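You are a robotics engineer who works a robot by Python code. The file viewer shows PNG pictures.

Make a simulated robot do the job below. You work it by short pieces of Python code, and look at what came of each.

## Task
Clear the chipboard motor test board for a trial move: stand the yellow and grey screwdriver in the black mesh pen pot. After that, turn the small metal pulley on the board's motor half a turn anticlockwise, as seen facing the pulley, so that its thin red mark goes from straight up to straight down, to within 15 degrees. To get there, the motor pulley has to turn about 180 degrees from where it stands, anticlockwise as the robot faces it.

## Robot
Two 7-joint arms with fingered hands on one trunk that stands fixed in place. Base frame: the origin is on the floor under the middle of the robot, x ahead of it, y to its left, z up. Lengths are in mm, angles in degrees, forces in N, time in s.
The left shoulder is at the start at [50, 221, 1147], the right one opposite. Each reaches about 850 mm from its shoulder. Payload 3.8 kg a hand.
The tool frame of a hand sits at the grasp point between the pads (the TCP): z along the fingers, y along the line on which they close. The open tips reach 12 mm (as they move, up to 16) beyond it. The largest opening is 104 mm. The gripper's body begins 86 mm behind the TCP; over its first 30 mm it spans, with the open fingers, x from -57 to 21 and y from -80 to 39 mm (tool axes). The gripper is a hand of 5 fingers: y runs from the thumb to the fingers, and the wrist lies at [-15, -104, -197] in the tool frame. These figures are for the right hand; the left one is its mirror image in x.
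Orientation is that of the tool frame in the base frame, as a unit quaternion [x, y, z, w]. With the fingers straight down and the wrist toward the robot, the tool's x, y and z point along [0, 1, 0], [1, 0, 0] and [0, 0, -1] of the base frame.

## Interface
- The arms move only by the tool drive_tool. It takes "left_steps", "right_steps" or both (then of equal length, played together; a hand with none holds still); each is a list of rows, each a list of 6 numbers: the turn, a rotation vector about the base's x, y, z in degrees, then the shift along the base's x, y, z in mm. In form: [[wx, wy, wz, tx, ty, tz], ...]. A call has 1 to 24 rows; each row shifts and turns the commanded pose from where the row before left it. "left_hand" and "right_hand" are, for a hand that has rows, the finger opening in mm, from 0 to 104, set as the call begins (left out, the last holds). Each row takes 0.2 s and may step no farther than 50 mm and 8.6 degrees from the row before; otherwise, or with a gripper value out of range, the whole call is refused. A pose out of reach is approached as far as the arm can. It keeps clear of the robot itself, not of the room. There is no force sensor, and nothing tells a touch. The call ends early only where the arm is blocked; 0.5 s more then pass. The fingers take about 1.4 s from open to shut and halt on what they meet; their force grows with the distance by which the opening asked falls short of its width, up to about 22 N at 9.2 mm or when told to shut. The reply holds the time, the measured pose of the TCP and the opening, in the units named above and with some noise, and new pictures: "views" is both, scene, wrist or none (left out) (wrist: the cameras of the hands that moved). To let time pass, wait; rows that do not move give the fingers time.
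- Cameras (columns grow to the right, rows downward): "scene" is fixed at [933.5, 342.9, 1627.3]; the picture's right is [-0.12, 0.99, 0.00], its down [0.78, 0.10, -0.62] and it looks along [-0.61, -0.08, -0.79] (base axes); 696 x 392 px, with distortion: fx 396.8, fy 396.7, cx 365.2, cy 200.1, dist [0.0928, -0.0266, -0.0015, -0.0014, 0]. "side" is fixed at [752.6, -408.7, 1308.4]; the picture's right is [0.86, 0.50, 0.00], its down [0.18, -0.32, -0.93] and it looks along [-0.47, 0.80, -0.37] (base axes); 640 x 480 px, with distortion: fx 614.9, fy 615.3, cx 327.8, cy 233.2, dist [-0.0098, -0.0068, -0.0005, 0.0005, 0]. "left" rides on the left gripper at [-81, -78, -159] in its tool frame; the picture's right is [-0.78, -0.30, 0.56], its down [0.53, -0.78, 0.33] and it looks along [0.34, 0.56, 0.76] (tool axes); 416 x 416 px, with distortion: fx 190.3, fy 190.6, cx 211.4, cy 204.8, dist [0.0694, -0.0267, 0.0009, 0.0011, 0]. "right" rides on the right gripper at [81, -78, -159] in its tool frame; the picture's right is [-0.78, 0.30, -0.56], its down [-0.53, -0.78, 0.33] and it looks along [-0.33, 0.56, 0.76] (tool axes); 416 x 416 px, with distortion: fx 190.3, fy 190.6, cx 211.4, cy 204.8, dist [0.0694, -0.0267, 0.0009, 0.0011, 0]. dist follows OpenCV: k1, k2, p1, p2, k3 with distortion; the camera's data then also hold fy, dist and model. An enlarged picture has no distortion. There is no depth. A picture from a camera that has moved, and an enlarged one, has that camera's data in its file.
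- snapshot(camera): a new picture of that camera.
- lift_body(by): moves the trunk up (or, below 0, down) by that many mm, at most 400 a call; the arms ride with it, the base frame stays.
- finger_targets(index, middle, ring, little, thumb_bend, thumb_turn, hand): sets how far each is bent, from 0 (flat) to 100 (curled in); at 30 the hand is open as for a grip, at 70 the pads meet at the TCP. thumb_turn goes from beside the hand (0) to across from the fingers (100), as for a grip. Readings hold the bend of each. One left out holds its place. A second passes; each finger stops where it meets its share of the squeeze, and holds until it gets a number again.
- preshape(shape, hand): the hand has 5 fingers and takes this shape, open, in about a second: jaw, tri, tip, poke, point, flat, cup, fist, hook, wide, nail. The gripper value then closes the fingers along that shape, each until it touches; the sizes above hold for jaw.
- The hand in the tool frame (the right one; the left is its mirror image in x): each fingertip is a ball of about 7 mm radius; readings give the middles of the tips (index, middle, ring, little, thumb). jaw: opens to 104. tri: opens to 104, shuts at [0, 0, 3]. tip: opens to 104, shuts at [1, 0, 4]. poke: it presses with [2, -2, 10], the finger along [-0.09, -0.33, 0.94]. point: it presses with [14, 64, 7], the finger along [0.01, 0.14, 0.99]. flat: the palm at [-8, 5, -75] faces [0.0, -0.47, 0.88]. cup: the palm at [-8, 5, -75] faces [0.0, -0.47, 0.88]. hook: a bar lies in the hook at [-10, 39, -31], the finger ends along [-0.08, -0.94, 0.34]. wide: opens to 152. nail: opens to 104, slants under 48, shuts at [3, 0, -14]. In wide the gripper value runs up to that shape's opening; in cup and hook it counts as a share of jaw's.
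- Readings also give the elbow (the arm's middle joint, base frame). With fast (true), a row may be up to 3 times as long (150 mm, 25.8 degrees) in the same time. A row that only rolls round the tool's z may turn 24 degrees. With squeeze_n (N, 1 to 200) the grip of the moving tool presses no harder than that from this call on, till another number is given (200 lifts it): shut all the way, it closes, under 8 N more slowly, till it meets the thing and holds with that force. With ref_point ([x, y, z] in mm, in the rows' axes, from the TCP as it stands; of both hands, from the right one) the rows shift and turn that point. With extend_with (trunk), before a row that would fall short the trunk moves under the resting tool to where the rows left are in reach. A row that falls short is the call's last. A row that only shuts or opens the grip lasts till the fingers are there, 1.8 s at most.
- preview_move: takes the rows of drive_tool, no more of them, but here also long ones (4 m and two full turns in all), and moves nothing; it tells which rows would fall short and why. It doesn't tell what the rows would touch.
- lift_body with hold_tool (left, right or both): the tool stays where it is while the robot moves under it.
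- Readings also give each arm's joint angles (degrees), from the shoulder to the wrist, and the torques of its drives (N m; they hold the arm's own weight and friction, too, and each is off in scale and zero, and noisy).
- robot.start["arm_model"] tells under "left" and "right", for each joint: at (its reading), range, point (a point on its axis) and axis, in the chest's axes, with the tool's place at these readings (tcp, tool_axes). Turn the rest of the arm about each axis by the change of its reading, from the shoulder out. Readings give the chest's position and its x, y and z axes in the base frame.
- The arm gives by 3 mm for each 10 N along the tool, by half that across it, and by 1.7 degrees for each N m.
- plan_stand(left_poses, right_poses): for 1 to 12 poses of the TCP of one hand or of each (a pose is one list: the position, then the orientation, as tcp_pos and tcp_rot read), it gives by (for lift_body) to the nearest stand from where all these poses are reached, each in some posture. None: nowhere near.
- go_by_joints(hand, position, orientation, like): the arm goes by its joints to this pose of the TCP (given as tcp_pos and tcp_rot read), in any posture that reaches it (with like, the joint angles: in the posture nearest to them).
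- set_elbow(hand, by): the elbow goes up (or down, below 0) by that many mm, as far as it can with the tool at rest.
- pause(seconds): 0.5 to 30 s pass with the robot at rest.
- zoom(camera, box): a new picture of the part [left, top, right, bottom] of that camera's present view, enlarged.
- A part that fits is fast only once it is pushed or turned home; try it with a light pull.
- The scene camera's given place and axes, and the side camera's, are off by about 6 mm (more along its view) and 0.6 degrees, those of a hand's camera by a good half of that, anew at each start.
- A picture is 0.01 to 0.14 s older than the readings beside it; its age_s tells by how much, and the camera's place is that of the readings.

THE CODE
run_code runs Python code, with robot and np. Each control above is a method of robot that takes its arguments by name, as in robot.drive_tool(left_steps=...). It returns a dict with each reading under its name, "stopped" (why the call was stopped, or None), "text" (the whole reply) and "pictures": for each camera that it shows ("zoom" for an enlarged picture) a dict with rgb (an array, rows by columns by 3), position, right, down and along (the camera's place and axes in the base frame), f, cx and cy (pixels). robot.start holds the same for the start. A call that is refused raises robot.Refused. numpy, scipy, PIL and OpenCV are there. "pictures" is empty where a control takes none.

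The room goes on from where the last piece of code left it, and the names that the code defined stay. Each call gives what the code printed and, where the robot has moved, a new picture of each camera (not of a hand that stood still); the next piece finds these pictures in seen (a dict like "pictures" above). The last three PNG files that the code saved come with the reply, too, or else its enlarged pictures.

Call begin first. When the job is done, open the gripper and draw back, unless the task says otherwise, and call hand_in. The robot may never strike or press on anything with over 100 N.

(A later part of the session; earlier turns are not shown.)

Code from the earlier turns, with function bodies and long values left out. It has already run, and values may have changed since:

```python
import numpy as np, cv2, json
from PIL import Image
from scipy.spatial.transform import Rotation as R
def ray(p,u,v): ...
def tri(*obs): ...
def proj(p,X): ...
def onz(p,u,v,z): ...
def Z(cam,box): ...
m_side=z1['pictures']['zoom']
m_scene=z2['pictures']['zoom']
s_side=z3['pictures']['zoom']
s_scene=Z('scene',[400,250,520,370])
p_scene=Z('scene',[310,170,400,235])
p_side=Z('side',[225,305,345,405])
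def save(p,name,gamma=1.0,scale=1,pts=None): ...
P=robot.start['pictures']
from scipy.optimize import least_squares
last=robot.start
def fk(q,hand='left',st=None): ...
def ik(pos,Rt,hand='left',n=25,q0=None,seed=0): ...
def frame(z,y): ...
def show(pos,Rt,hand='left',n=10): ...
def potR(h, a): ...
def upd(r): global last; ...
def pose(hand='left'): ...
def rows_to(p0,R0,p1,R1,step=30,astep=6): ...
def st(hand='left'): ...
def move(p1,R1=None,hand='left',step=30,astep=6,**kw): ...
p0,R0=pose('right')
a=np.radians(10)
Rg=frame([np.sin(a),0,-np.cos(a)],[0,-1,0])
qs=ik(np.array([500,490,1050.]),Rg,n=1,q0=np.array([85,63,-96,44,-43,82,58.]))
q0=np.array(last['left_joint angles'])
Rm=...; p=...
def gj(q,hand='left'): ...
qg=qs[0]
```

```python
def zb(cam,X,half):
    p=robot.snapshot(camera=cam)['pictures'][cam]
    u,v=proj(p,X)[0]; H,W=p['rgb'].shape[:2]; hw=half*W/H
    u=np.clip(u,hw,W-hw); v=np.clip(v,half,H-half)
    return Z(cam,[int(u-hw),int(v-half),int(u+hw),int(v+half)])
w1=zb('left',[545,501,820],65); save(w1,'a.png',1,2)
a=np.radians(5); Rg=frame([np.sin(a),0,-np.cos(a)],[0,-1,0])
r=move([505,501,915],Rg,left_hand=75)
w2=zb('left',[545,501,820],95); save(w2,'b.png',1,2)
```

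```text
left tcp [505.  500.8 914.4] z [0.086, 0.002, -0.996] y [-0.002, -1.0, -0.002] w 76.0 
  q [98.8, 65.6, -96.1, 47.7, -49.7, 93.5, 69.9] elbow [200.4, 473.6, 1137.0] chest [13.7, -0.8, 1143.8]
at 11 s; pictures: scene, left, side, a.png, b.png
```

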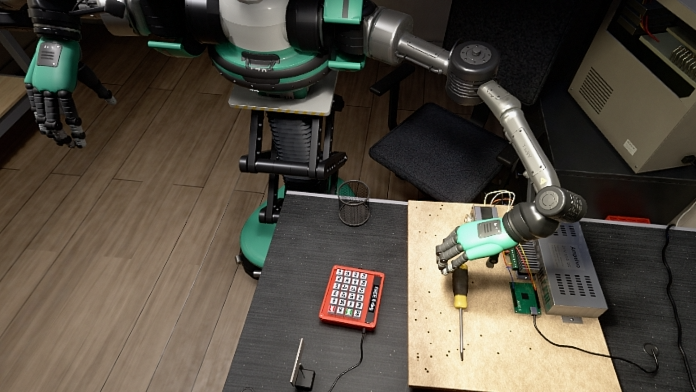

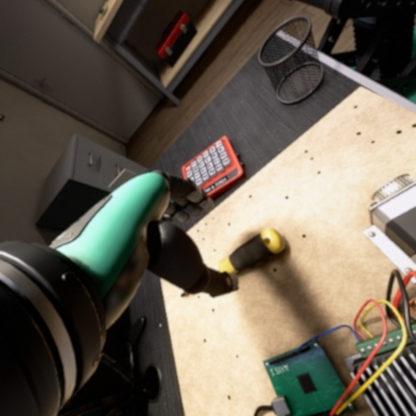

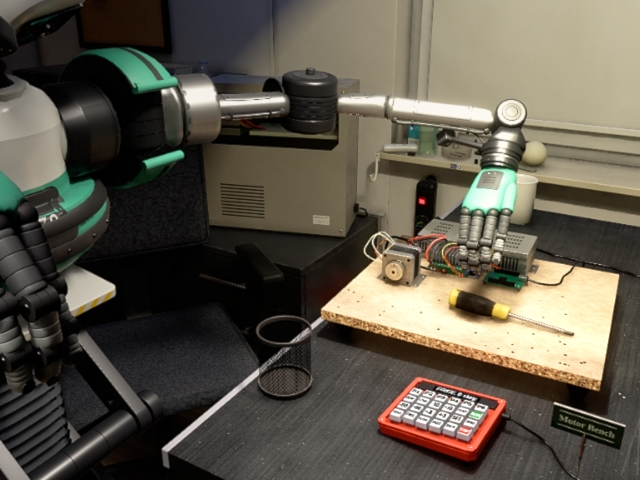

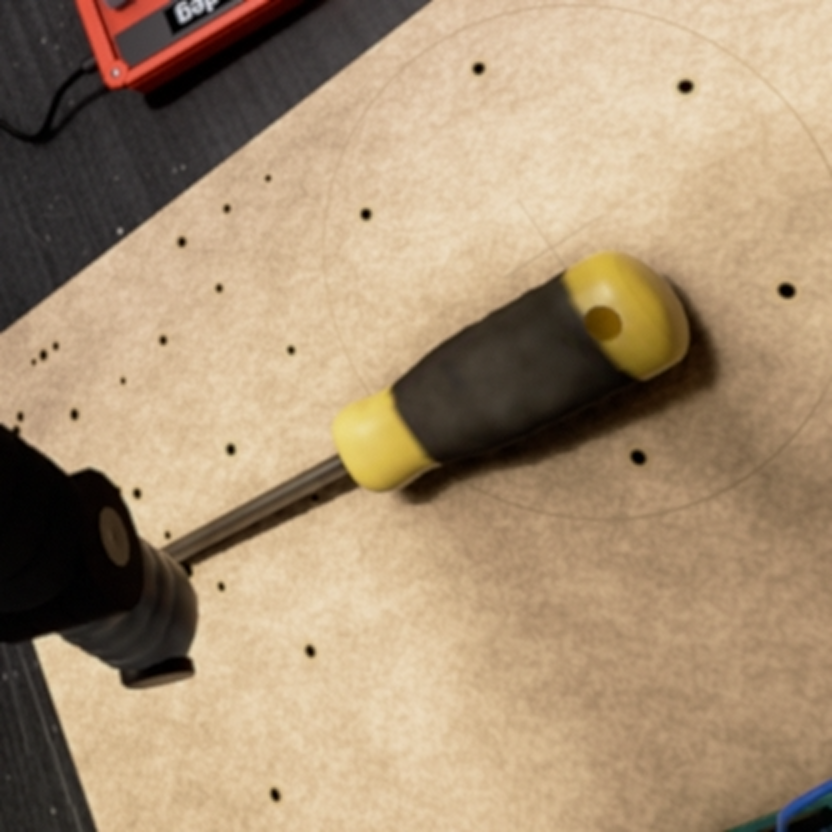

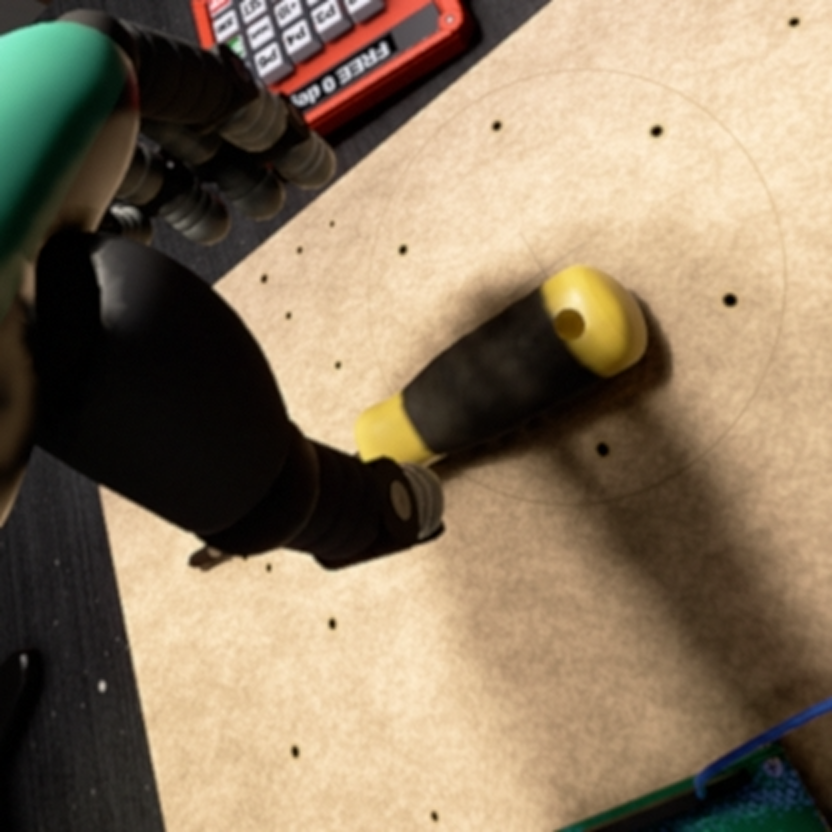

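```python
from scipy import ndimage as ndi
def blobs(p,thr=0.55,amin=3,amax=160):
    g=p['rgb'].astype(float).mean(2); bg=cv2.medianBlur(g.astype(np.uint8),21).astype(float)
    m=(g<thr*bg)&(bg>90); l,n=ndi.label(m); out=[]
    for i,sl in enumerate(ndi.find_objects(l)):
        mm=(l[sl]==i+1); a=mm.sum()
        if amin<=a<=amax and max(mm.shape)<2.6*min(mm.shape) and a>0.55*mm.size:
            s2=(slice(max(sl[0].start-2,0),sl[0].stop+2),slice(max(sl[1].start-2,0),sl[1].stop+2))
            w=np.clip(0.85-g[s2]/bg[s2],0,None); cy,cx=ndi.center_of_mass(w); out.append((cx+s2[1].start,cy+s2[0].start))
    return np.array(out)
def near(b,u,v,tol=5):
    d=np.hypot(b[:,0]-u,b[:,1]-v); i=d.argmin()
    return b[i] if d[i]<tol else None
B={k:blobs(p,0.68,2) for k,p in dict(w1=w1,w2=w2,s_scene=s_scene,s_side=s_side).items()}
PIC=dict(w1=(w1,'left'),w2=(w2,'left'),s_scene=(s_scene,'scene'),s_side=(s_side,'side'),m_scene=(m_scene,'scene'),m_side=(m_side,'side'),p_scene=(p_scene,'scene'),p_side=(p_side,'side'))
raw={'A':dict(w1=(239,34),w2=(248,62),s_scene=(221,62),s_side=(31,311)),
'B':dict(w1=(342,43),w2=(328,65),s_scene=(276,12)),
'C':dict(w1=(183,107),w2=(201,125),s_scene=(249,138),s_side=(171,324)),
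'D':dict(w1=(393,145),w2=(365,150),s_scene=(357,33),s_side=(33,202)),
'E':dict(w1=(319,228),w2=(301,224),s_scene=(390,106)),
'F':dict(w1=(155,325),w2=(166,311),s_scene=(469,333),s_side=(510,255)),
'G':dict(w1=(137,397),w2=(147,375),s_scene=(572,316),s_side=(497,189)),
'H':dict(w1=(115,224),s_scene=(315,263),s_side=(388,329)),
'I':dict(w1=(90,121),w2=(132,139),s_scene=(204,228),s_side=(310,398)),
'J':dict(w1=(145,175),w2=(169,182),s_scene=(286,206),s_side=(292,326)),
}
OBS=[]
for n,d in raw.items():
    oo=[]
    for k,(u,v) in d.items():
        b=near(B[k],u,v,3); b=(u,v) if b is None else b
        oo.append((PIC[k][0],*b)); OBS.append((n,k,*b))
    print(n,tri(*oo), 'wrist only',tri(*oo[:2])[0])
```

```text
A (array([478.2, 416.1, 809.1]), [2.7, 1.4, 1.9, 3.7]) wrist only [480.6 414.9 804.5]
B (array([435. , 453. , 809.1]), [1.6, 1.1, 1.5]) wrist only [435.6 452.8 807.1]
C (array([532.3, 436.2, 808.8]), [2.2, 0.9, 2.2, 3.6]) wrist only [535.9 434.  802.3]
D (array([443.4, 509.7, 810.5]), [2.3, 0.6, 1.0, 3.3]) wrist only [444.9 509.6 807.9]
E (array([498.5, 529.9, 808.6]), [1.2, 1.4, 0.6]) wrist only [502.3 527.8 796. ]
F (array([631.8, 552.9, 803.4]), [18.2, 19.4, 24.6, 16.0]) wrist only [621.  539.1 796.5]
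G (array([630.4, 588.4, 833.3]), [17.7, 19.2, 38.5, 3.1]) wrist only [651.9 570.6 796.6]
H (array([611.7, 479.1, 808.5]), [1.2, 2.8, 3.7]) wrist only [614.  479.  806.8]
I (array([597.6, 409.7, 807.9]), [2.0, 0.9, 2.9, 3.9]) wrist only [601.9 407.3 802.1]
J (array([576.3, 461.2, 808.4]), [1.9, 0.8, 2.5, 3.5]) wrist only [581.6 458.5 800.1]
at 11 s; pictures: none, as the robot has not moved
```

```python
raw['F'].update(s_scene=(415,277),s_side=(424,267)); raw['G'].update(s_scene=(469,333),s_side=(510,255))
raw['K']=dict(s_scene=(572,316),s_side=(497,189),w2=(217,408))
raw['TL']=dict(m_scene=(265,135),m_side=(171,212)); raw['TR']=dict(m_scene=(274,211),m_side=(312,241)); raw['BR']=dict(m_scene=(255,263),m_side=(303,377))
raw['S1']=dict(m_scene=(277,292),m_side=(354,388)); raw['S2']=dict(m_scene=(360,296),m_side=(397,338)); raw['SH']=dict(m_scene=(229,197),m_side=(218,314))
raw['corner']=dict(p_scene=(667,184),p_side=(495,22))
CAL={c:np.zeros(6) for c in ('scene','side','left','right')}
def cal(p,cam,c=None):
    c=CAL[cam] if c is None else c
    M=np.c_[p['right'],p['down'],p['along']]; q=dict(p)
    q['position']=np.array(p['position'])+M@c[:3]; M2=M@R.from_rotvec(c[3:],degrees=True).as_matrix()
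    q['right'],q['down'],q['along']=M2.T; return q
FIX=[]  # (picture key,u,v,X,sigma_mm)
def bundle(verbose=True):
    obs=[]
    for n,d in raw.items():
        for k,(u,v) in d.items():
            b=near(B[k],u,v,3) if (k in B and len(n)==1) else None
            obs.append((n,k,*((u,v) if b is None else b)))
    names=list(raw); cams=list(CAL); keys=[k for k in PIC if PIC[k][1] in('left','right')]
    X0=np.array([tri(*[(cal(*PIC[k]),u,v) for m,k,u,v in obs if m==n])[0] for n in names])
    sig={'scene':[4,4,6,.4,.4,.4],'side':[4,4,6,.4,.4,.4],'left':[2,2,3,.25,.25,.25],'right':[2,2,3,.25,.25,.25]}
    nk=len(keys)
    def res(x):
        C={c:x[6*i:6*i+6] for i,c in enumerate(cams)}; E={k:x[24+6*i:30+6*i] for i,k in enumerate(keys)}; X=x[24+6*nk:].reshape(-1,3)
        pc={k:cal(p,c,C[c]+E.get(k,0)) for k,(p,c) in PIC.items()}; r=[]
        for n,k,u,v in obs: r+=list((proj(pc[k],X[names.index(n)])[0]-(u,v))/(0.6 if len(n)==1 else 1.2))
        for k,u,v,Xf,s in FIX:
            o,d=ray(pc[k],u,v); r+=list(np.cross(d,Xf-o)/s)
        for c in cams: r+=list(C[c]/sig[c])
        for k in keys: r+=list(E[k]/[.5,.5,.5,.1,.1,.1])
        zs=[X[names.index(n)][2] for n in names if len(n)==1]; r+=list((np.array(zs)-np.mean(zs))/0.3)
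        return np.array(r)
    s=least_squares(res,np.r_[np.concatenate([CAL[c] for c in cams]),np.zeros(6*nk),X0.ravel()],loss='soft_l1')
    for i,c in enumerate(cams): CAL[c]=s.x[6*i:6*i+6]
    X=dict(zip(names,s.x[24+6*nk:].reshape(-1,3)))
    if verbose:
        print('rms',np.sqrt(np.mean(s.fun**2)),'max',np.abs(s.fun).max()); print({c:np.round(v,2).tolist() for c,v in CAL.items()}); print(X)
    return X
X=bundle()
def tips(hand='left'):
    p,Rm=pose(hand); return p+np.array(last[hand+'_fingertips'])@Rm.T
def ball_overlay(p,cam,name,scale=1,gamma=0.7,hand='left',extra=None):
    q=cal(p,cam); im=(255*(p['rgb']/255.)**gamma).astype(np.uint8); im=cv2.resize(im,None,fx=scale,fy=scale,interpolation=cv2.INTER_CUBIC)
    for t in tips(hand):
        u,v=proj(q,t)[0]; rr=7*q['f']/((t-q['position'])@q['along'])*scale
        cv2.circle(im,(int((u+.5)*scale),int((v+.5)*scale)),int(rr),(255,0,255),1)
    if extra is not None:
        for u,v in proj(q,extra): cv2.circle(im,(int((u+.5)*scale),int((v+.5)*scale)),1,(0,255,255),-1)
    Image.fromarray(im).save(name)
f1=zb('side',pose()[0],40); f2=zb('scene',pose()[0],33)
ball_overlay(f1,'side','a.png',2); ball_overlay(f2,'scene','b.png',2); ball_overlay(w2,'left','c.png',2)
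print('tip',tri((cal(s_scene,'scene'),354,360),(cal(s_side,'side'),543,331)))
print('neck',tri((cal(s_scene,'scene'),352,190),(cal(s_side,'side'),298,257)))
print('hole',tri((cal(s_scene,'scene'),358,55),(cal(s_side,'side'),107,164),(cal(w1,'left'),301,161),(cal(w2,'left'),284,162)))
```

```text
rms 11.18179460430378 max 136.3191836552619
{'scene': [2.57, 1.61, 14.82, -0.09, 0.05, 0.12], 'side': [1.05, 1.34, -4.26, -0.27, -0.01, -0.33], 'left': [-0.73, -0.7, -2.75, 0.03, 0.39, 0.06], 'right': [-0.0, 0.0, 0.0, 0.0, 0.0, 0.0]}
{'A': array([477.7, 415.9, 804.6]), 'B': array([432.9, 453. , 804.6]), 'C': array([532.2, 436.1, 804.6]), 'D': array([442.7, 510.3, 804.5]), 'E': array([497.3, 530.5, 804.6]), 'F': array([613.3, 541.2, 804.6]), 'G': array([643.6, 571.9, 804.6]), 'H': array([611.8, 479.2, 804.5]), 'I': array([597.7, 409.6, 804.6]), 'J': array([576.6, 461.2, 804.6]), 'K': array([625.9, 634.6, 804.4]), 'TL': array([329.5, 526.5, 857.6]), 'TR': array([374.7, 528.9, 857.6]), 'BR': array([374.2, 529.2, 812.2]), 'S1': array([386.4, 540.5, 806.9]), 'S2': array([383.9, 580.8, 806.5]), 'SH': array([352.4, 512.9, 834.7]), 'corner': array([283.5, 377.6, 803. ])}
tip (array([669.6, 501.2, 809.8]), [0.3, 0.3])
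neck (array([566.3, 501.3, 815.7]), [0.8, 0.8])
hole (array([478.7, 503.4, 836.7]), [0.2, 0.5, 1.0, 0.6])
at 11 s; pictures: a.png, b.png, c.png
```

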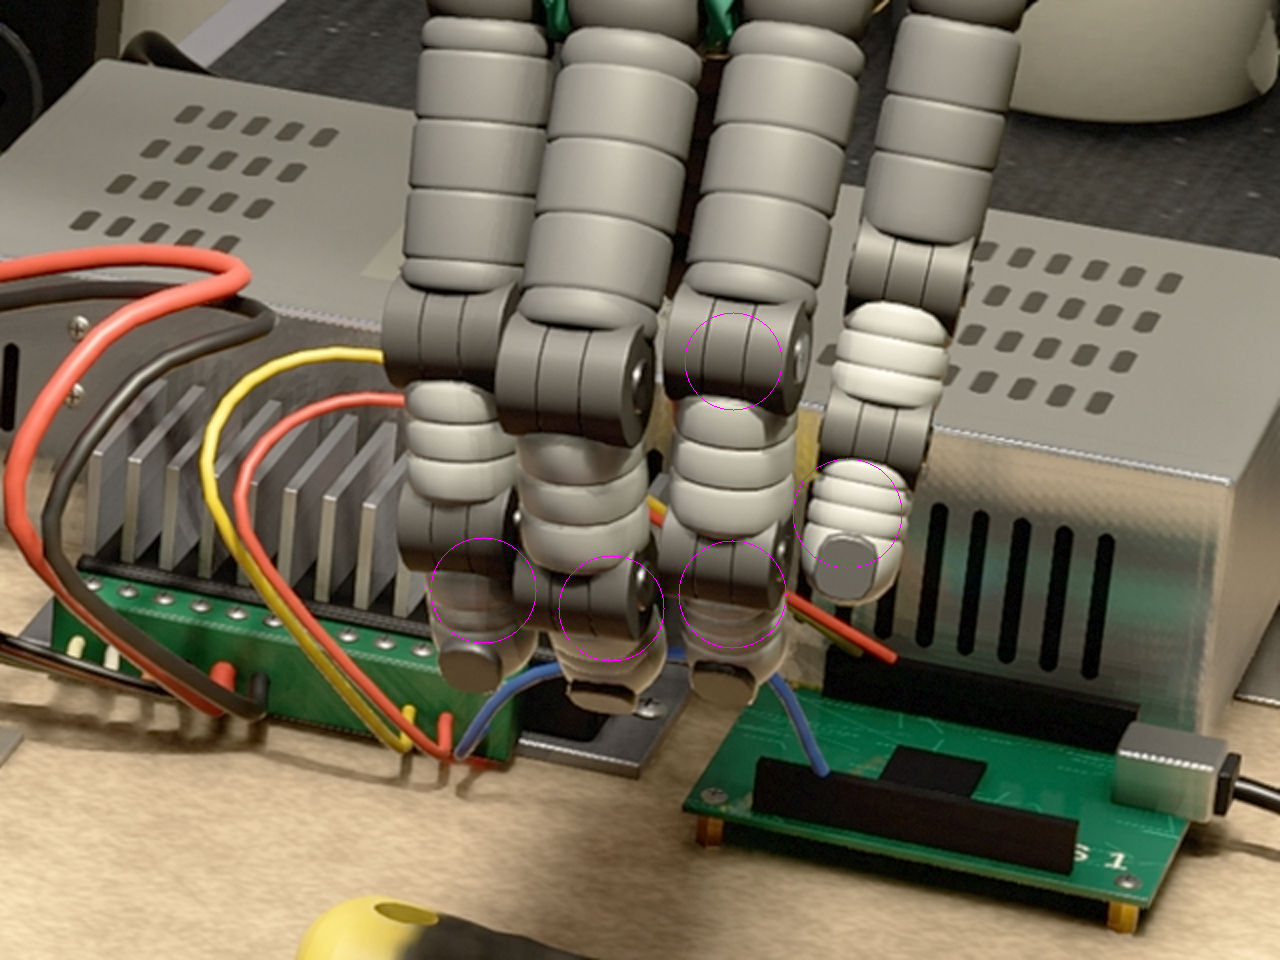

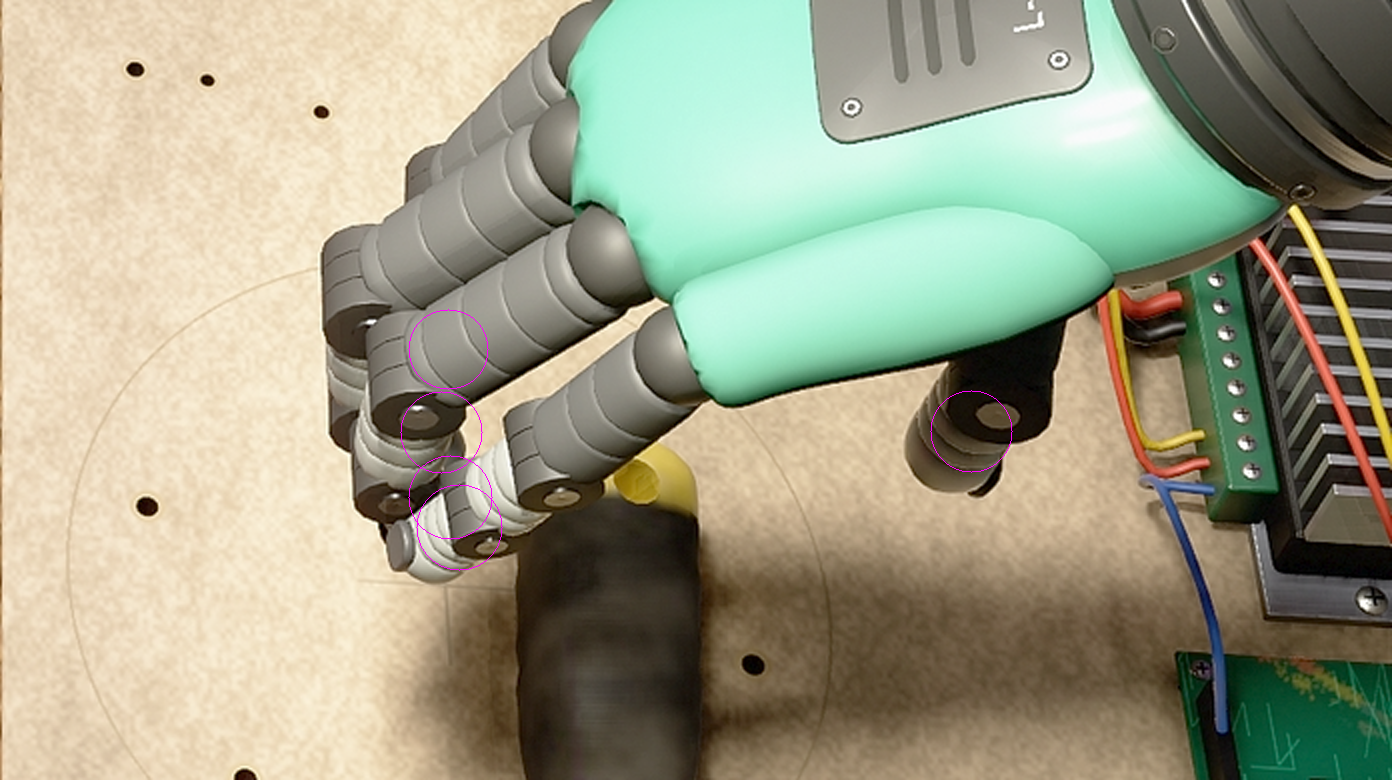

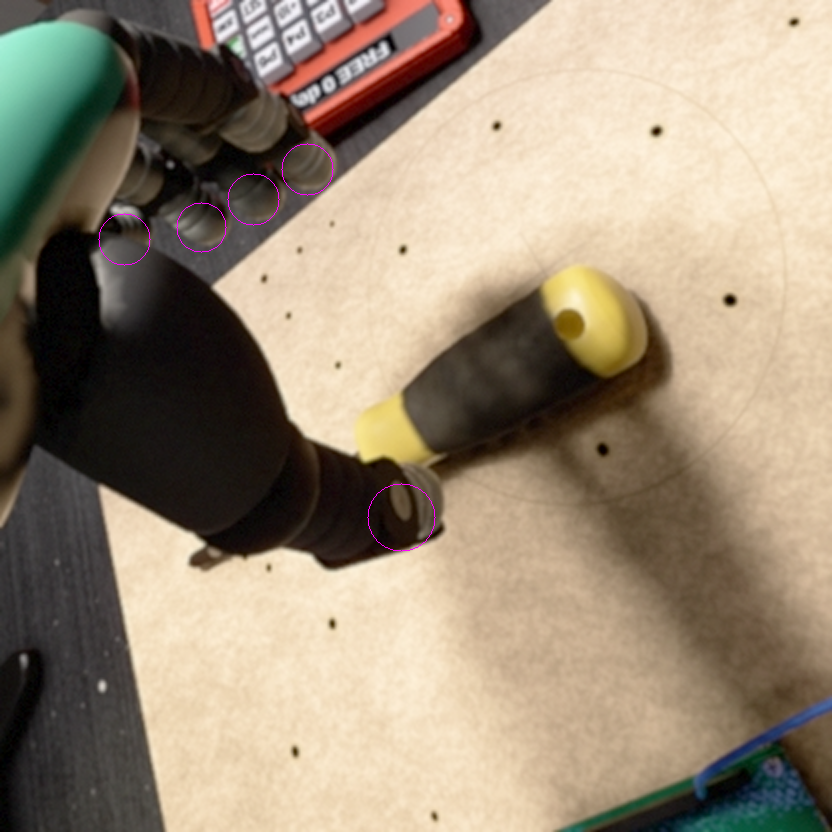

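```python
raw['K'].pop('w2')
PIC['f1']=(f1,'side'); PIC['f2']=(f2,'scene')
T=tips()
FIX=[('f1',478/2,640/2,T[0],2),('f1',610/2,658/2,T[1],2),('f1',738/2,648/2,T[2],2),('f1',856/2,555/2,T[3],2),
('f2',945/2,452/2,T[4],1.5),('f2',436/2,545/2,T[3],1.5),
('w2',308/2,163/2,T[0],1.),('w2',258/2,195/2,T[1],1.),('w2',203/2,217/2,T[2],1.)]
X=bundle()
for n,d in raw.items():
    print(n,{k:np.round(proj(cal(*PIC[k]),X[n])[0]-uv,1).tolist() for k,uv in d.items()})
print('tip',tri((cal(s_scene,'scene'),354,360),(cal(s_side,'side'),543,331)))
print('neck',tri((cal(s_scene,'scene'),352,190),(cal(s_side,'side'),298,257)))
print('hole',tri((cal(s_scene,'scene'),358,55),(cal(s_side,'side'),107,164),(cal(w1,'left'),301,161),(cal(w2,'left'),284,162)))
print('pot top',tri((cal(p_scene,'scene'),339,136),(cal(p_side,'side'),315,120)))
print('pot bot',tri((cal(p_scene,'scene'),343,262),(cal(p_side,'side'),319,378)))
ball_overlay(f1,'side','a.png',1); ball_overlay(f2,'scene','b.png',1)
```

```text
rms 0.36176958898969924 max 2.6825839773955864
{'scene': [3.49, -1.07, 14.02, -0.05, 0.22, -0.01], 'side': [2.27, -1.74, -0.36, -0.11, -0.03, -0.33], 'left': [-0.14, 0.49, -8.05, 0.13, 0.16, 0.0], 'right': [0.0, 0.0, 0.0, 0.0, 0.0, -0.0]}
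{'A': array([476.1, 419.4, 809.7]), 'B': array([431.5, 456.4, 809.8]), 'C': array([530.5, 439.6, 809.7]), 'D': array([441.2, 513.6, 809.8]), 'E': array([495.5, 533.7, 809.8]), 'F': array([611.2, 544.4, 809.7]), 'G': array([641.4, 575. , 809.7]), 'H': array([609.8, 482.5, 809.7]), 'I': array([595.8, 413. , 809.7]), 'J': array([574.7, 464.6, 809.7]), 'K': array([623.9, 638. , 809.8]), 'TL': array([328.3, 529.6, 863.1]), 'TR': array([373.4, 531.9, 863. ]), 'BR': array([372.8, 532.5, 817.7]), 'S1': array([385. , 543.8, 812.4]), 'S2': array([382.4, 584. , 812.1]), 'SH': array([351.1, 516.1, 840.1]), 'corner': array([282.4, 381.2, 808.3])}
A {'w1': [1.0, -1.3], 'w2': [-0.6, 1.3], 's_scene': [0.3, 0.4], 's_side': [-0.2, 0.1]}
B {'w1': [1.8, -1.3], 'w2': [-0.8, 1.0], 's_scene': [-0.1, 0.5]}
C {'w1': [0.5, -1.4], 'w2': [-0.4, 0.2], 's_scene': [-0.3, 0.3], 's_side': [-0.2, 0.1]}
D {'w1': [1.5, -1.2], 'w2': [-1.2, 0.5], 's_scene': [0.5, 0.1], 's_side': [-0.1, -0.2]}
E {'w1': [1.1, -0.9], 'w2': [-0.7, 1.0], 's_scene': [-0.3, 0.4]}
F {'w1': [0.5, -0.8], 'w2': [-0.7, 1.0], 's_scene': [-0.1, 0.3], 's_side': [0.1, 0.0]}
G {'w1': [1.0, -0.9], 'w2': [-0.2, 0.9], 's_scene': [-0.2, -0.3], 's_side': [-0.7, 0.1]}
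H {'w1': [0.8, -0.6], 's_scene': [-0.4, 0.1], 's_side': [-0.4, -0.0]}
I {'w1': [1.2, -1.4], 'w2': [-0.6, 0.6], 's_scene': [0.3, 0.2], 's_side': [0.1, -0.4]}
J {'w1': [1.0, -1.3], 'w2': [-0.8, 0.8], 's_scene': [0.1, 0.1], 's_side': [0.1, -0.3]}
K {'s_scene': [-0.5, 0.6], 's_side': [-0.4, 0.3]}
TL {'m_scene': [0.0, -0.2], 'm_side': [0.1, 0.1]}
TR {'m_scene': [-0.0, 0.0], 'm_side': [-0.0, -0.0]}
BR {'m_scene': [0.0, -0.1], 'm_side': [0.1, 0.1]}
S1 {'m_scene': [0.0, -0.0], 'm_side': [0.0, 0.0]}
S2 {'m_scene': [-0.0, 0.6], 'm_side': [-0.2, -0.2]}
SH {'m_scene': [-0.0, 0.3], 'm_side': [-0.1, -0.1]}
corner {'p_scene': [0.0, -0.2], 'p_side': [0.1, 0.1]}
tip (array([667.5, 504.5, 814.9]), [0.3, 0.3])
neck (array([564.5, 504.6, 820.9]), [0.8, 0.8])
hole (array([477. , 506.7, 841.8]), [0.1, 0.4, 0.8, 0.4])
pot top (array([302. , 241.8, 844.6]), [0.7, 0.7])
pot bot (array([300.4, 241.5, 750.9]), [0.5, 0.5])
at 11 s; pictures: a.png, b.png
```

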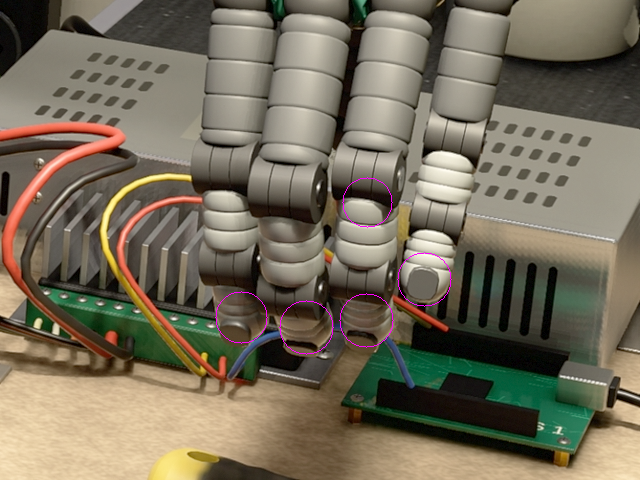

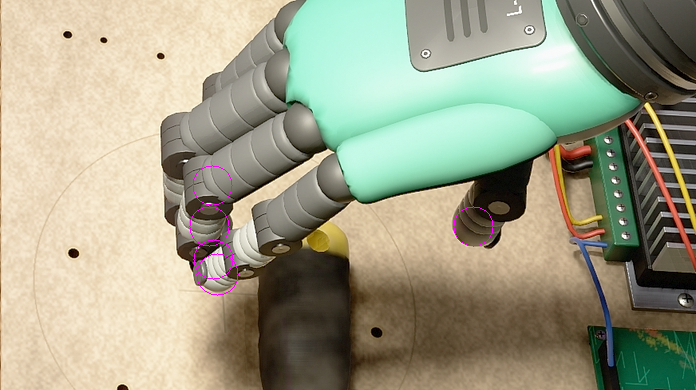

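```python
a=np.radians(3); Rg=frame([np.sin(a),0,-np.cos(a)],[0,-1,0])
r=move([500,504.6,860],Rg,step=20,left_hand=66)
r=move([500,504.6,828],Rg,step=10)
print(tips())
f1=zb('side',pose()[0],40); f2=zb('scene',pose()[0],33); w3=zb('left',pose()[0],70)
ball_overlay(f1,'side','a.png',1); ball_overlay(f2,'scene','b.png',1); ball_overlay(w3,'left','c.png',2)
```

```text
left tcp [499.  504.6 859.8] z [0.05, -0.002, -0.999] y [-0.004, -1.0, 0.002] w 64.6 
  q [91.3, 61.0, -98.1, 39.8, -46.1, 91.4, 63.7] elbow [216.8, 463.8, 1120.4] chest [11.9, 1.0, 1150.6]
left tcp [501.5 503.2 828.6] z [0.056, -0.002, -0.998] y [0.002, -1.0, 0.002] w 64.6 
  q [87.0, 58.8, -97.6, 36.6, -44.5, 89.0, 61.0] elbow [224.0, 457.6, 1105.9] chest [12.0, 0.9, 1150.5]
[[495.8 463.4 824.3]
 [514.  463.2 825.8]
 [528.4 461.5 829.6]
 [542.7 460.3 842.7]
 [502.2 544.2 825.2]]
at 14 s; pictures: scene, left, side, a.png, b.png, c.png
```

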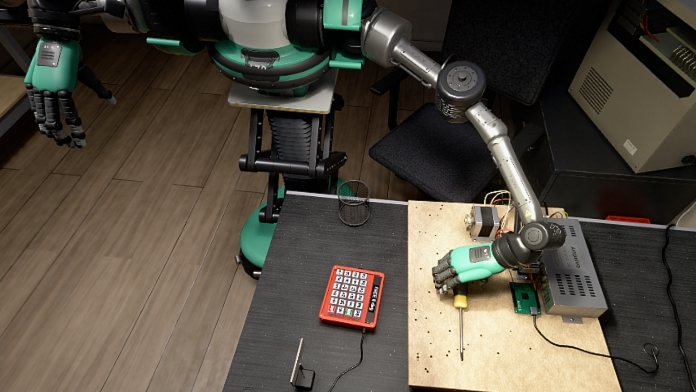

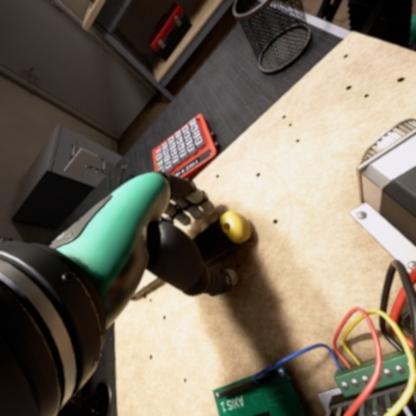

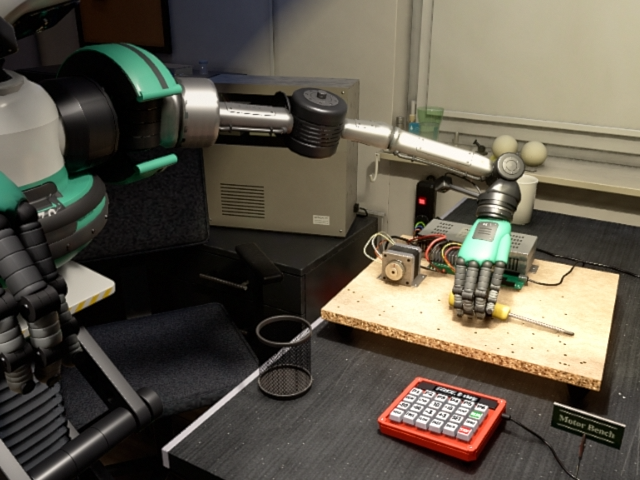

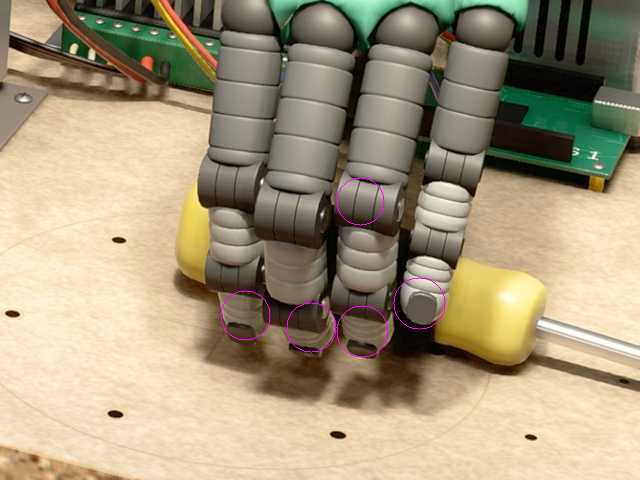

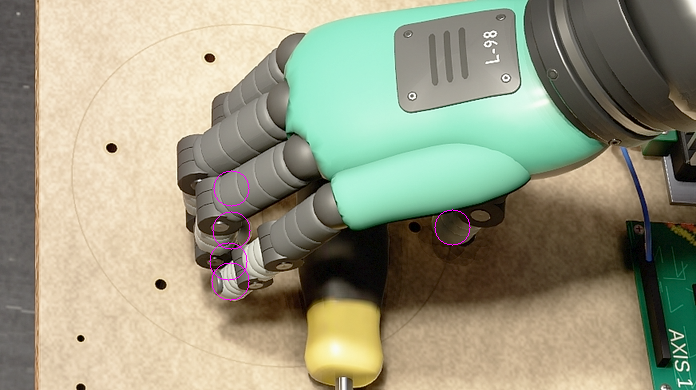

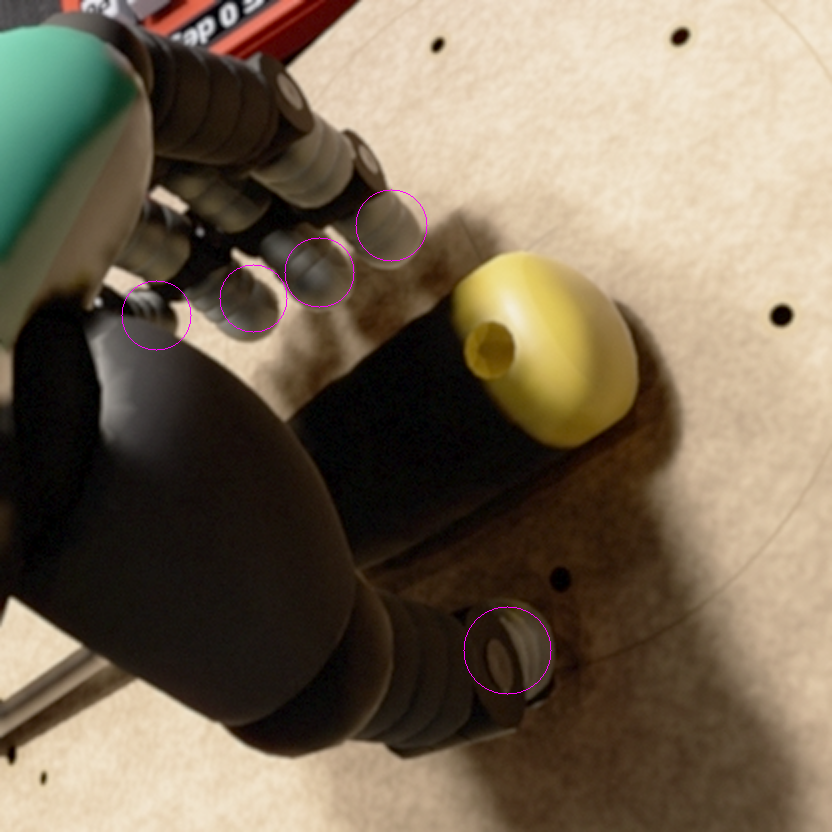

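```python
r=upd(robot.drive_tool(left_steps=[[0,0,0,0,0.5,-3]])); st()
r=upd(robot.drive_tool(left_steps=[[0]*6]*8,left_hand=0)); st(); print(last['left_fingertips'],last['left_bend'])
r=upd(robot.drive_tool(left_steps=[[0,0,0,0,0,8]]*5)); st(); print(last['left_fingertips'],last['left_bend'])
f1=zb('side',pose()[0]+[50,0,0],60); f2=zb('scene',pose()[0]+[50,0,0],60); w3=zb('left',pose()[0],70)
ball_overlay(f1,'side','a.png',1); ball_overlay(f2,'scene','b.png',1); ball_overlay(w3,'left','c.png',2)
```

```text
left tcp [501.6 503.3 826.8] z [0.056, 0.0, -0.998] y [0.004, -1.0, 0.0] w 64.6 
  q [86.7, 58.4, -97.6, 35.8, -44.4, 89.1, 60.5] elbow [225.1, 452.1, 1106.3] chest [12.0, 1.0, 1150.5]
left tcp [501.5 503.5 826.8] z [0.056, 0.0, -0.998] y [0.004, -1.0, 0.0] w 26.0 
  q [86.7, 58.4, -97.6, 35.8, -44.4, 89.1, 60.5] elbow [225.1, 452.1, 1106.3] chest [11.9, 1.0, 1150.6]
[[-5.3, 19.7, 4.0], [10.8, 19.4, 4.4], [27.7, 17.3, 0.1], [42.6, 15.5, -12.4], [-1.3, -21.9, 2.5]] [61.0, 61.0, 63.0, 65.0, 58.0, 100.0]
left tcp [500.7 504.7 866.7] z [0.054, -0.002, -0.999] y [0.004, -1.0, 0.002] w 26.0 
  q [91.6, 61.4, -97.1, 40.5, -46.9, 91.5, 64.8] elbow [212.2, 461.2, 1125.0] chest [11.9, 1.0, 1150.6]
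[[-4.2, 19.1, 4.5], [10.8, 19.4, 4.4], [28.0, 17.3, 0.7], [42.6, 15.5, -12.4], [0.0, -22.0, 2.1]] [61.0, 60.0, 62.0, 65.0, 57.0, 100.0]
at 19 s; pictures: scene, left, side, a.png, b.png, c.png
```

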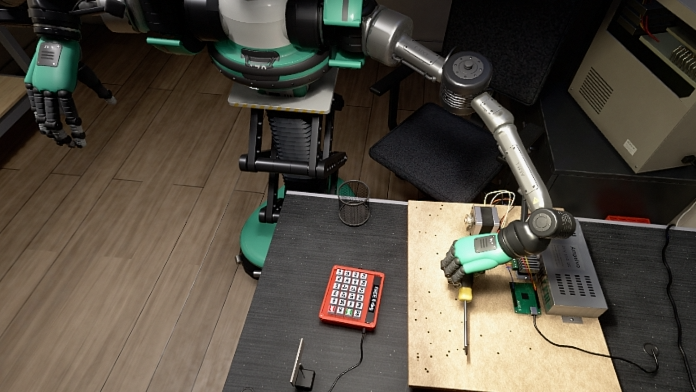

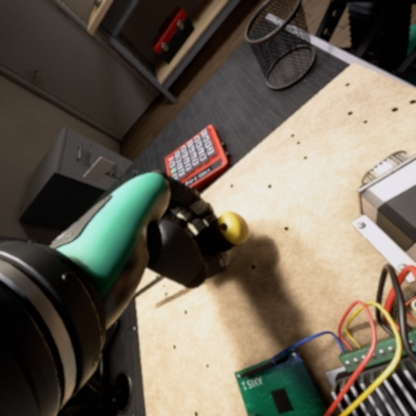

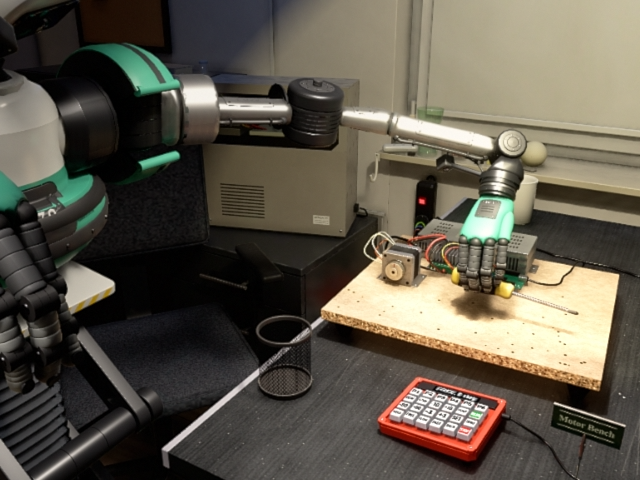

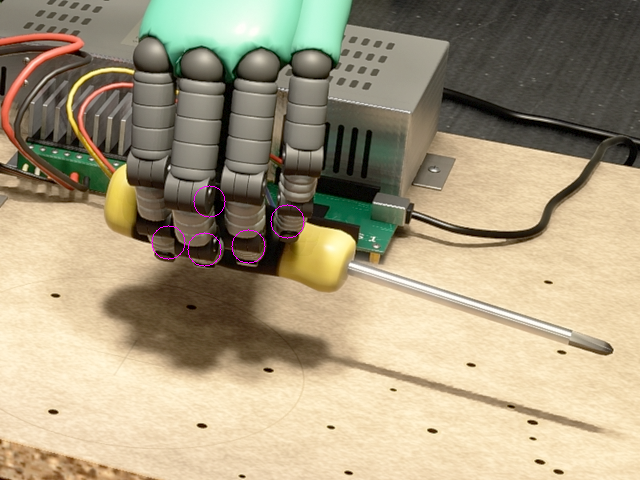

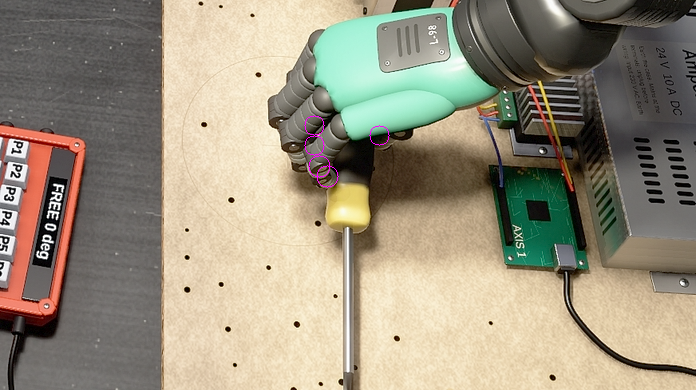

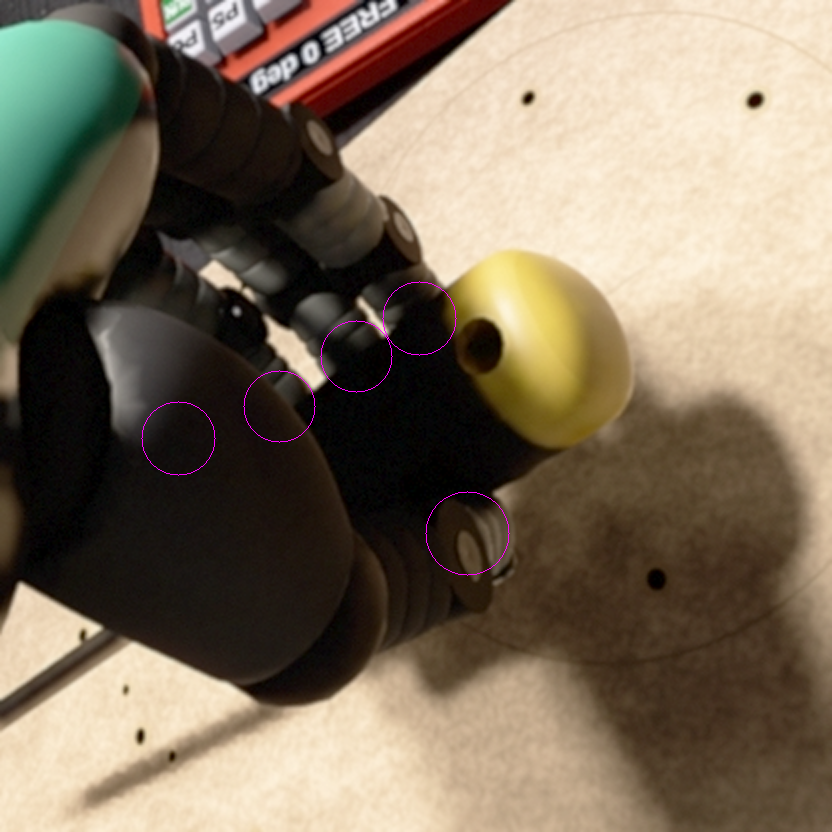

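```python
r=move([480,490,1020],step=20)
p0,R0=pose()
Rp=potR(-100,6)
rows=rows_to(p0,R0,[330,270,1060],Rp,20,4.5)
print(len(rows)); print(robot.preview_move(left_steps=rows)['text'])
q=np.array(last['left_joint angles']); p=p0.copy(); Rm=R0.copy()
for i,rw in enumerate(rows):
    p=p+rw[3:]; Rm=R.from_rotvec(rw[:3],degrees=True).as_matrix()@Rm
    s=ik(p,Rm,n=1,q0=q)
    if s: q=s[0]
    if i%3==0: print(p,p+Rm@[168,0,17],q if s else None,fk(q)[2][3],fk(q)[2][5],'cam',p+Rm@[-81,-78,-159])
```

```text
left tcp [ 480.5  491.1 1021.8] z [0.054, -0.002, -0.999] y [0.004, -1.0, 0.002] w 25.5 
  q [111.0, 69.7, -94.9, 55.5, -52.8, 102.8, 81.9] elbow [176.7, 484.4, 1173.1] chest [11.0, 0.6, 1151.4]
25
Traceback (most recent call last):
  File "code16", line 6, in <module>
    print(len(rows)); print(robot.preview_move(left_steps=rows)['text'])
                            ~~~~~~~~~~~~~~~~~~^^^^^^^^^^^^^^^^^
Refused: the rows must be a list of 1 to 24 entries
at 21 s; pictures: scene, left, side
```

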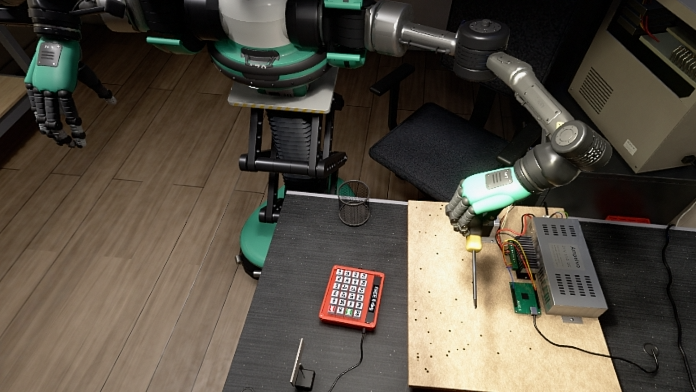

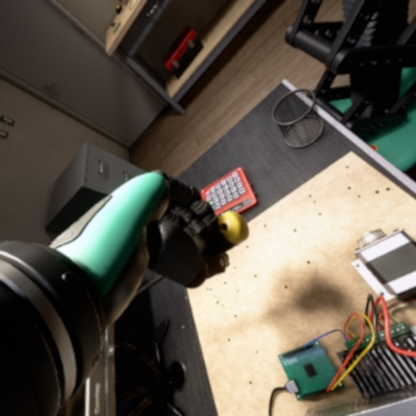

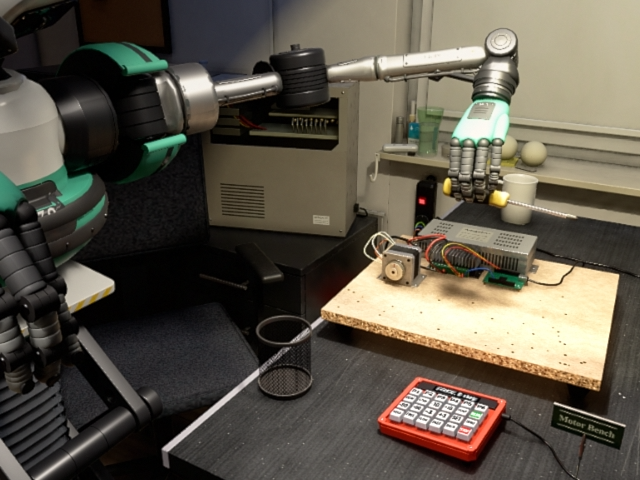

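```python
Rp=potR(-115,6)
def simrows(rows,every=3):
    p,Rm=pose(); q=np.array(last['left_joint angles'])
    for i,rw in enumerate(rows):
        p=p+rw[3:]; Rm=R.from_rotvec(rw[:3],degrees=True).as_matrix()@Rm
        s=ik(p,Rm,n=1,q0=q)
        if s: q=s[0]
        if i%every==every-1: print(p,q if s else None,'el',fk(q)[2][3],'wr',fk(q)[2][5],'cam',p+Rm@[-81,-78,-159])
rows=rows_to(p0,R0,[320,255,1055],Rp,20,4.6)
print(len(rows)); print(robot.preview_move(left_steps=rows)['text']); simrows(rows)
```

```text
23
every row is in reach
left fingertips at the last pose, as now bent (base frame): [[335.0, 241.0, 1058.0], [337.0, 242.0, 1041.0], [337.0, 248.0, 1024.0], [341.0, 261.0, 1011.0], [299.0, 261.0, 1052.0]]
[ 459.6  460.3 1026.1] [108.4  70.8 -93.1  58.3 -47.  104.8  95.7] el [ 172.4  487.7 1166.5] wr [ 483.2  588.1 1208.2] cam [ 387.7  546.4 1185.4]
[ 438.6  429.5 1030.5] [104.8  73.7 -90.8  63.6 -40.5 104.3 109.8] el [ 160.2  493.5 1158.5] wr [ 476.1  580.1 1191.5] cam [ 384.1  526.1 1190.6]
[ 417.7  398.7 1034.8] [ 98.6  77.7 -86.3  70.6 -33.9 101.4 123.3] el [ 141.4  500.6 1148.7] wr [ 462.4  570.8 1170.6] cam [ 378.9  507.5 1191.6]
[ 396.8  367.9 1039.1] [ 88.6  82.7 -79.1  79.  -27.3  96.3 135.2] el [ 116.3  507.5 1140.7] wr [ 441.5  558.8 1146.7] cam [ 371.3  490.1 1188.6]
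[ 375.8  337.1 1043.5] [ 65.6  88.5 -60.6  88.6 -19.9  89.1 144.5] el [  86.3  512.8 1140.3] wr [ 413.7  543.3 1121.6] cam [ 360.6  473.1 1182. ]
[ 354.9  306.3 1047.8] [  2.3 113.5 -22.   98.9  12.   80.7 129.9] el [  88.5  493.8 1248.9] wr [ 379.1  523.2 1096.8] cam [ 346.   455.6 1172.5]
[ 334.   275.5 1052.1] [ 11.1 116.5 -35.3 109.8  20.2  75.1 133.1] el [  68.5  490.5 1262.1] wr [ 338.6  498.1 1073.9] cam [ 327.4  437.  1160.8]
at 21 s; pictures: scene, side
```

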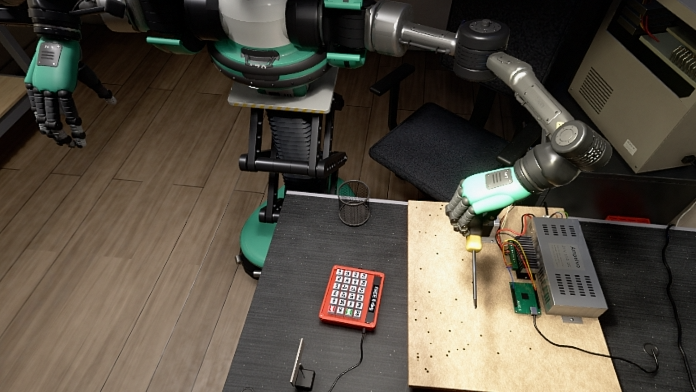

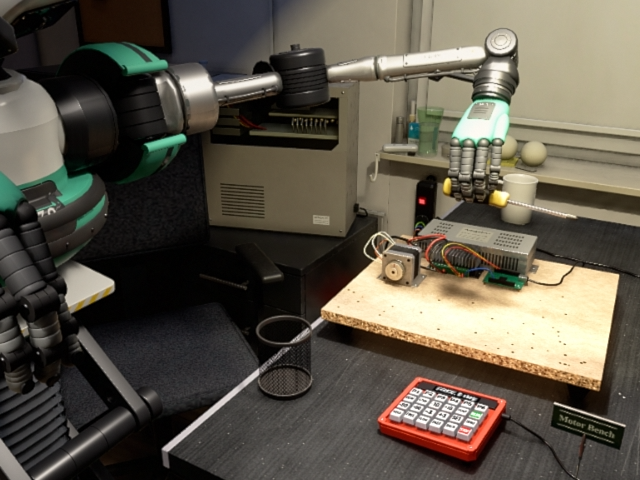

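```python
r=upd(robot.drive_tool(left_steps=rows)); st(); print(r['text'][:300])
p,Rm=pose(); c=p+Rm@[110,0,10]
f1=zb('side',c,90); f2=zb('scene',c,70)
save(cal(f1,'side'),'a.png',0.7,2,[p+Rm@[168,0,17]]); save(cal(f2,'scene'),'b.png',0.7,2,[p+Rm@[168,0,17]])
```

```text
left tcp [ 321.3  253.4 1053.7] z [-0.418, -0.902, -0.106] y [0.907, -0.42, -0.003] w 25.4 
  q [97.7, 107.2, -104.9, 117.3, -6.4, 66.4, 163.9] elbow [-9.2, 506.1, 1140.3] chest [11.1, 0.5, 1153.6]
t: 26.4
left_tcp_pos: [321.3, 253.4, 1053.7]
left_tcp_rot: [0.626, 0.401, -0.564, 0.359]
left_width: 25.4
left_shape: jaw
left_bend: [60.0, 60.0, 62.0, 65.0, 57.0, 100.0]
left_fingertips: [[-6.3, 18.6, 4.5], [10.8, 19.4, 4.4], [27.5, 17.9, -0.3], [42.6, 15.5, -12.4], [-0.8, -21.7, 1.9]]
left_joint a
at 26 s; pictures: scene, left, side, a.png, b.png
```

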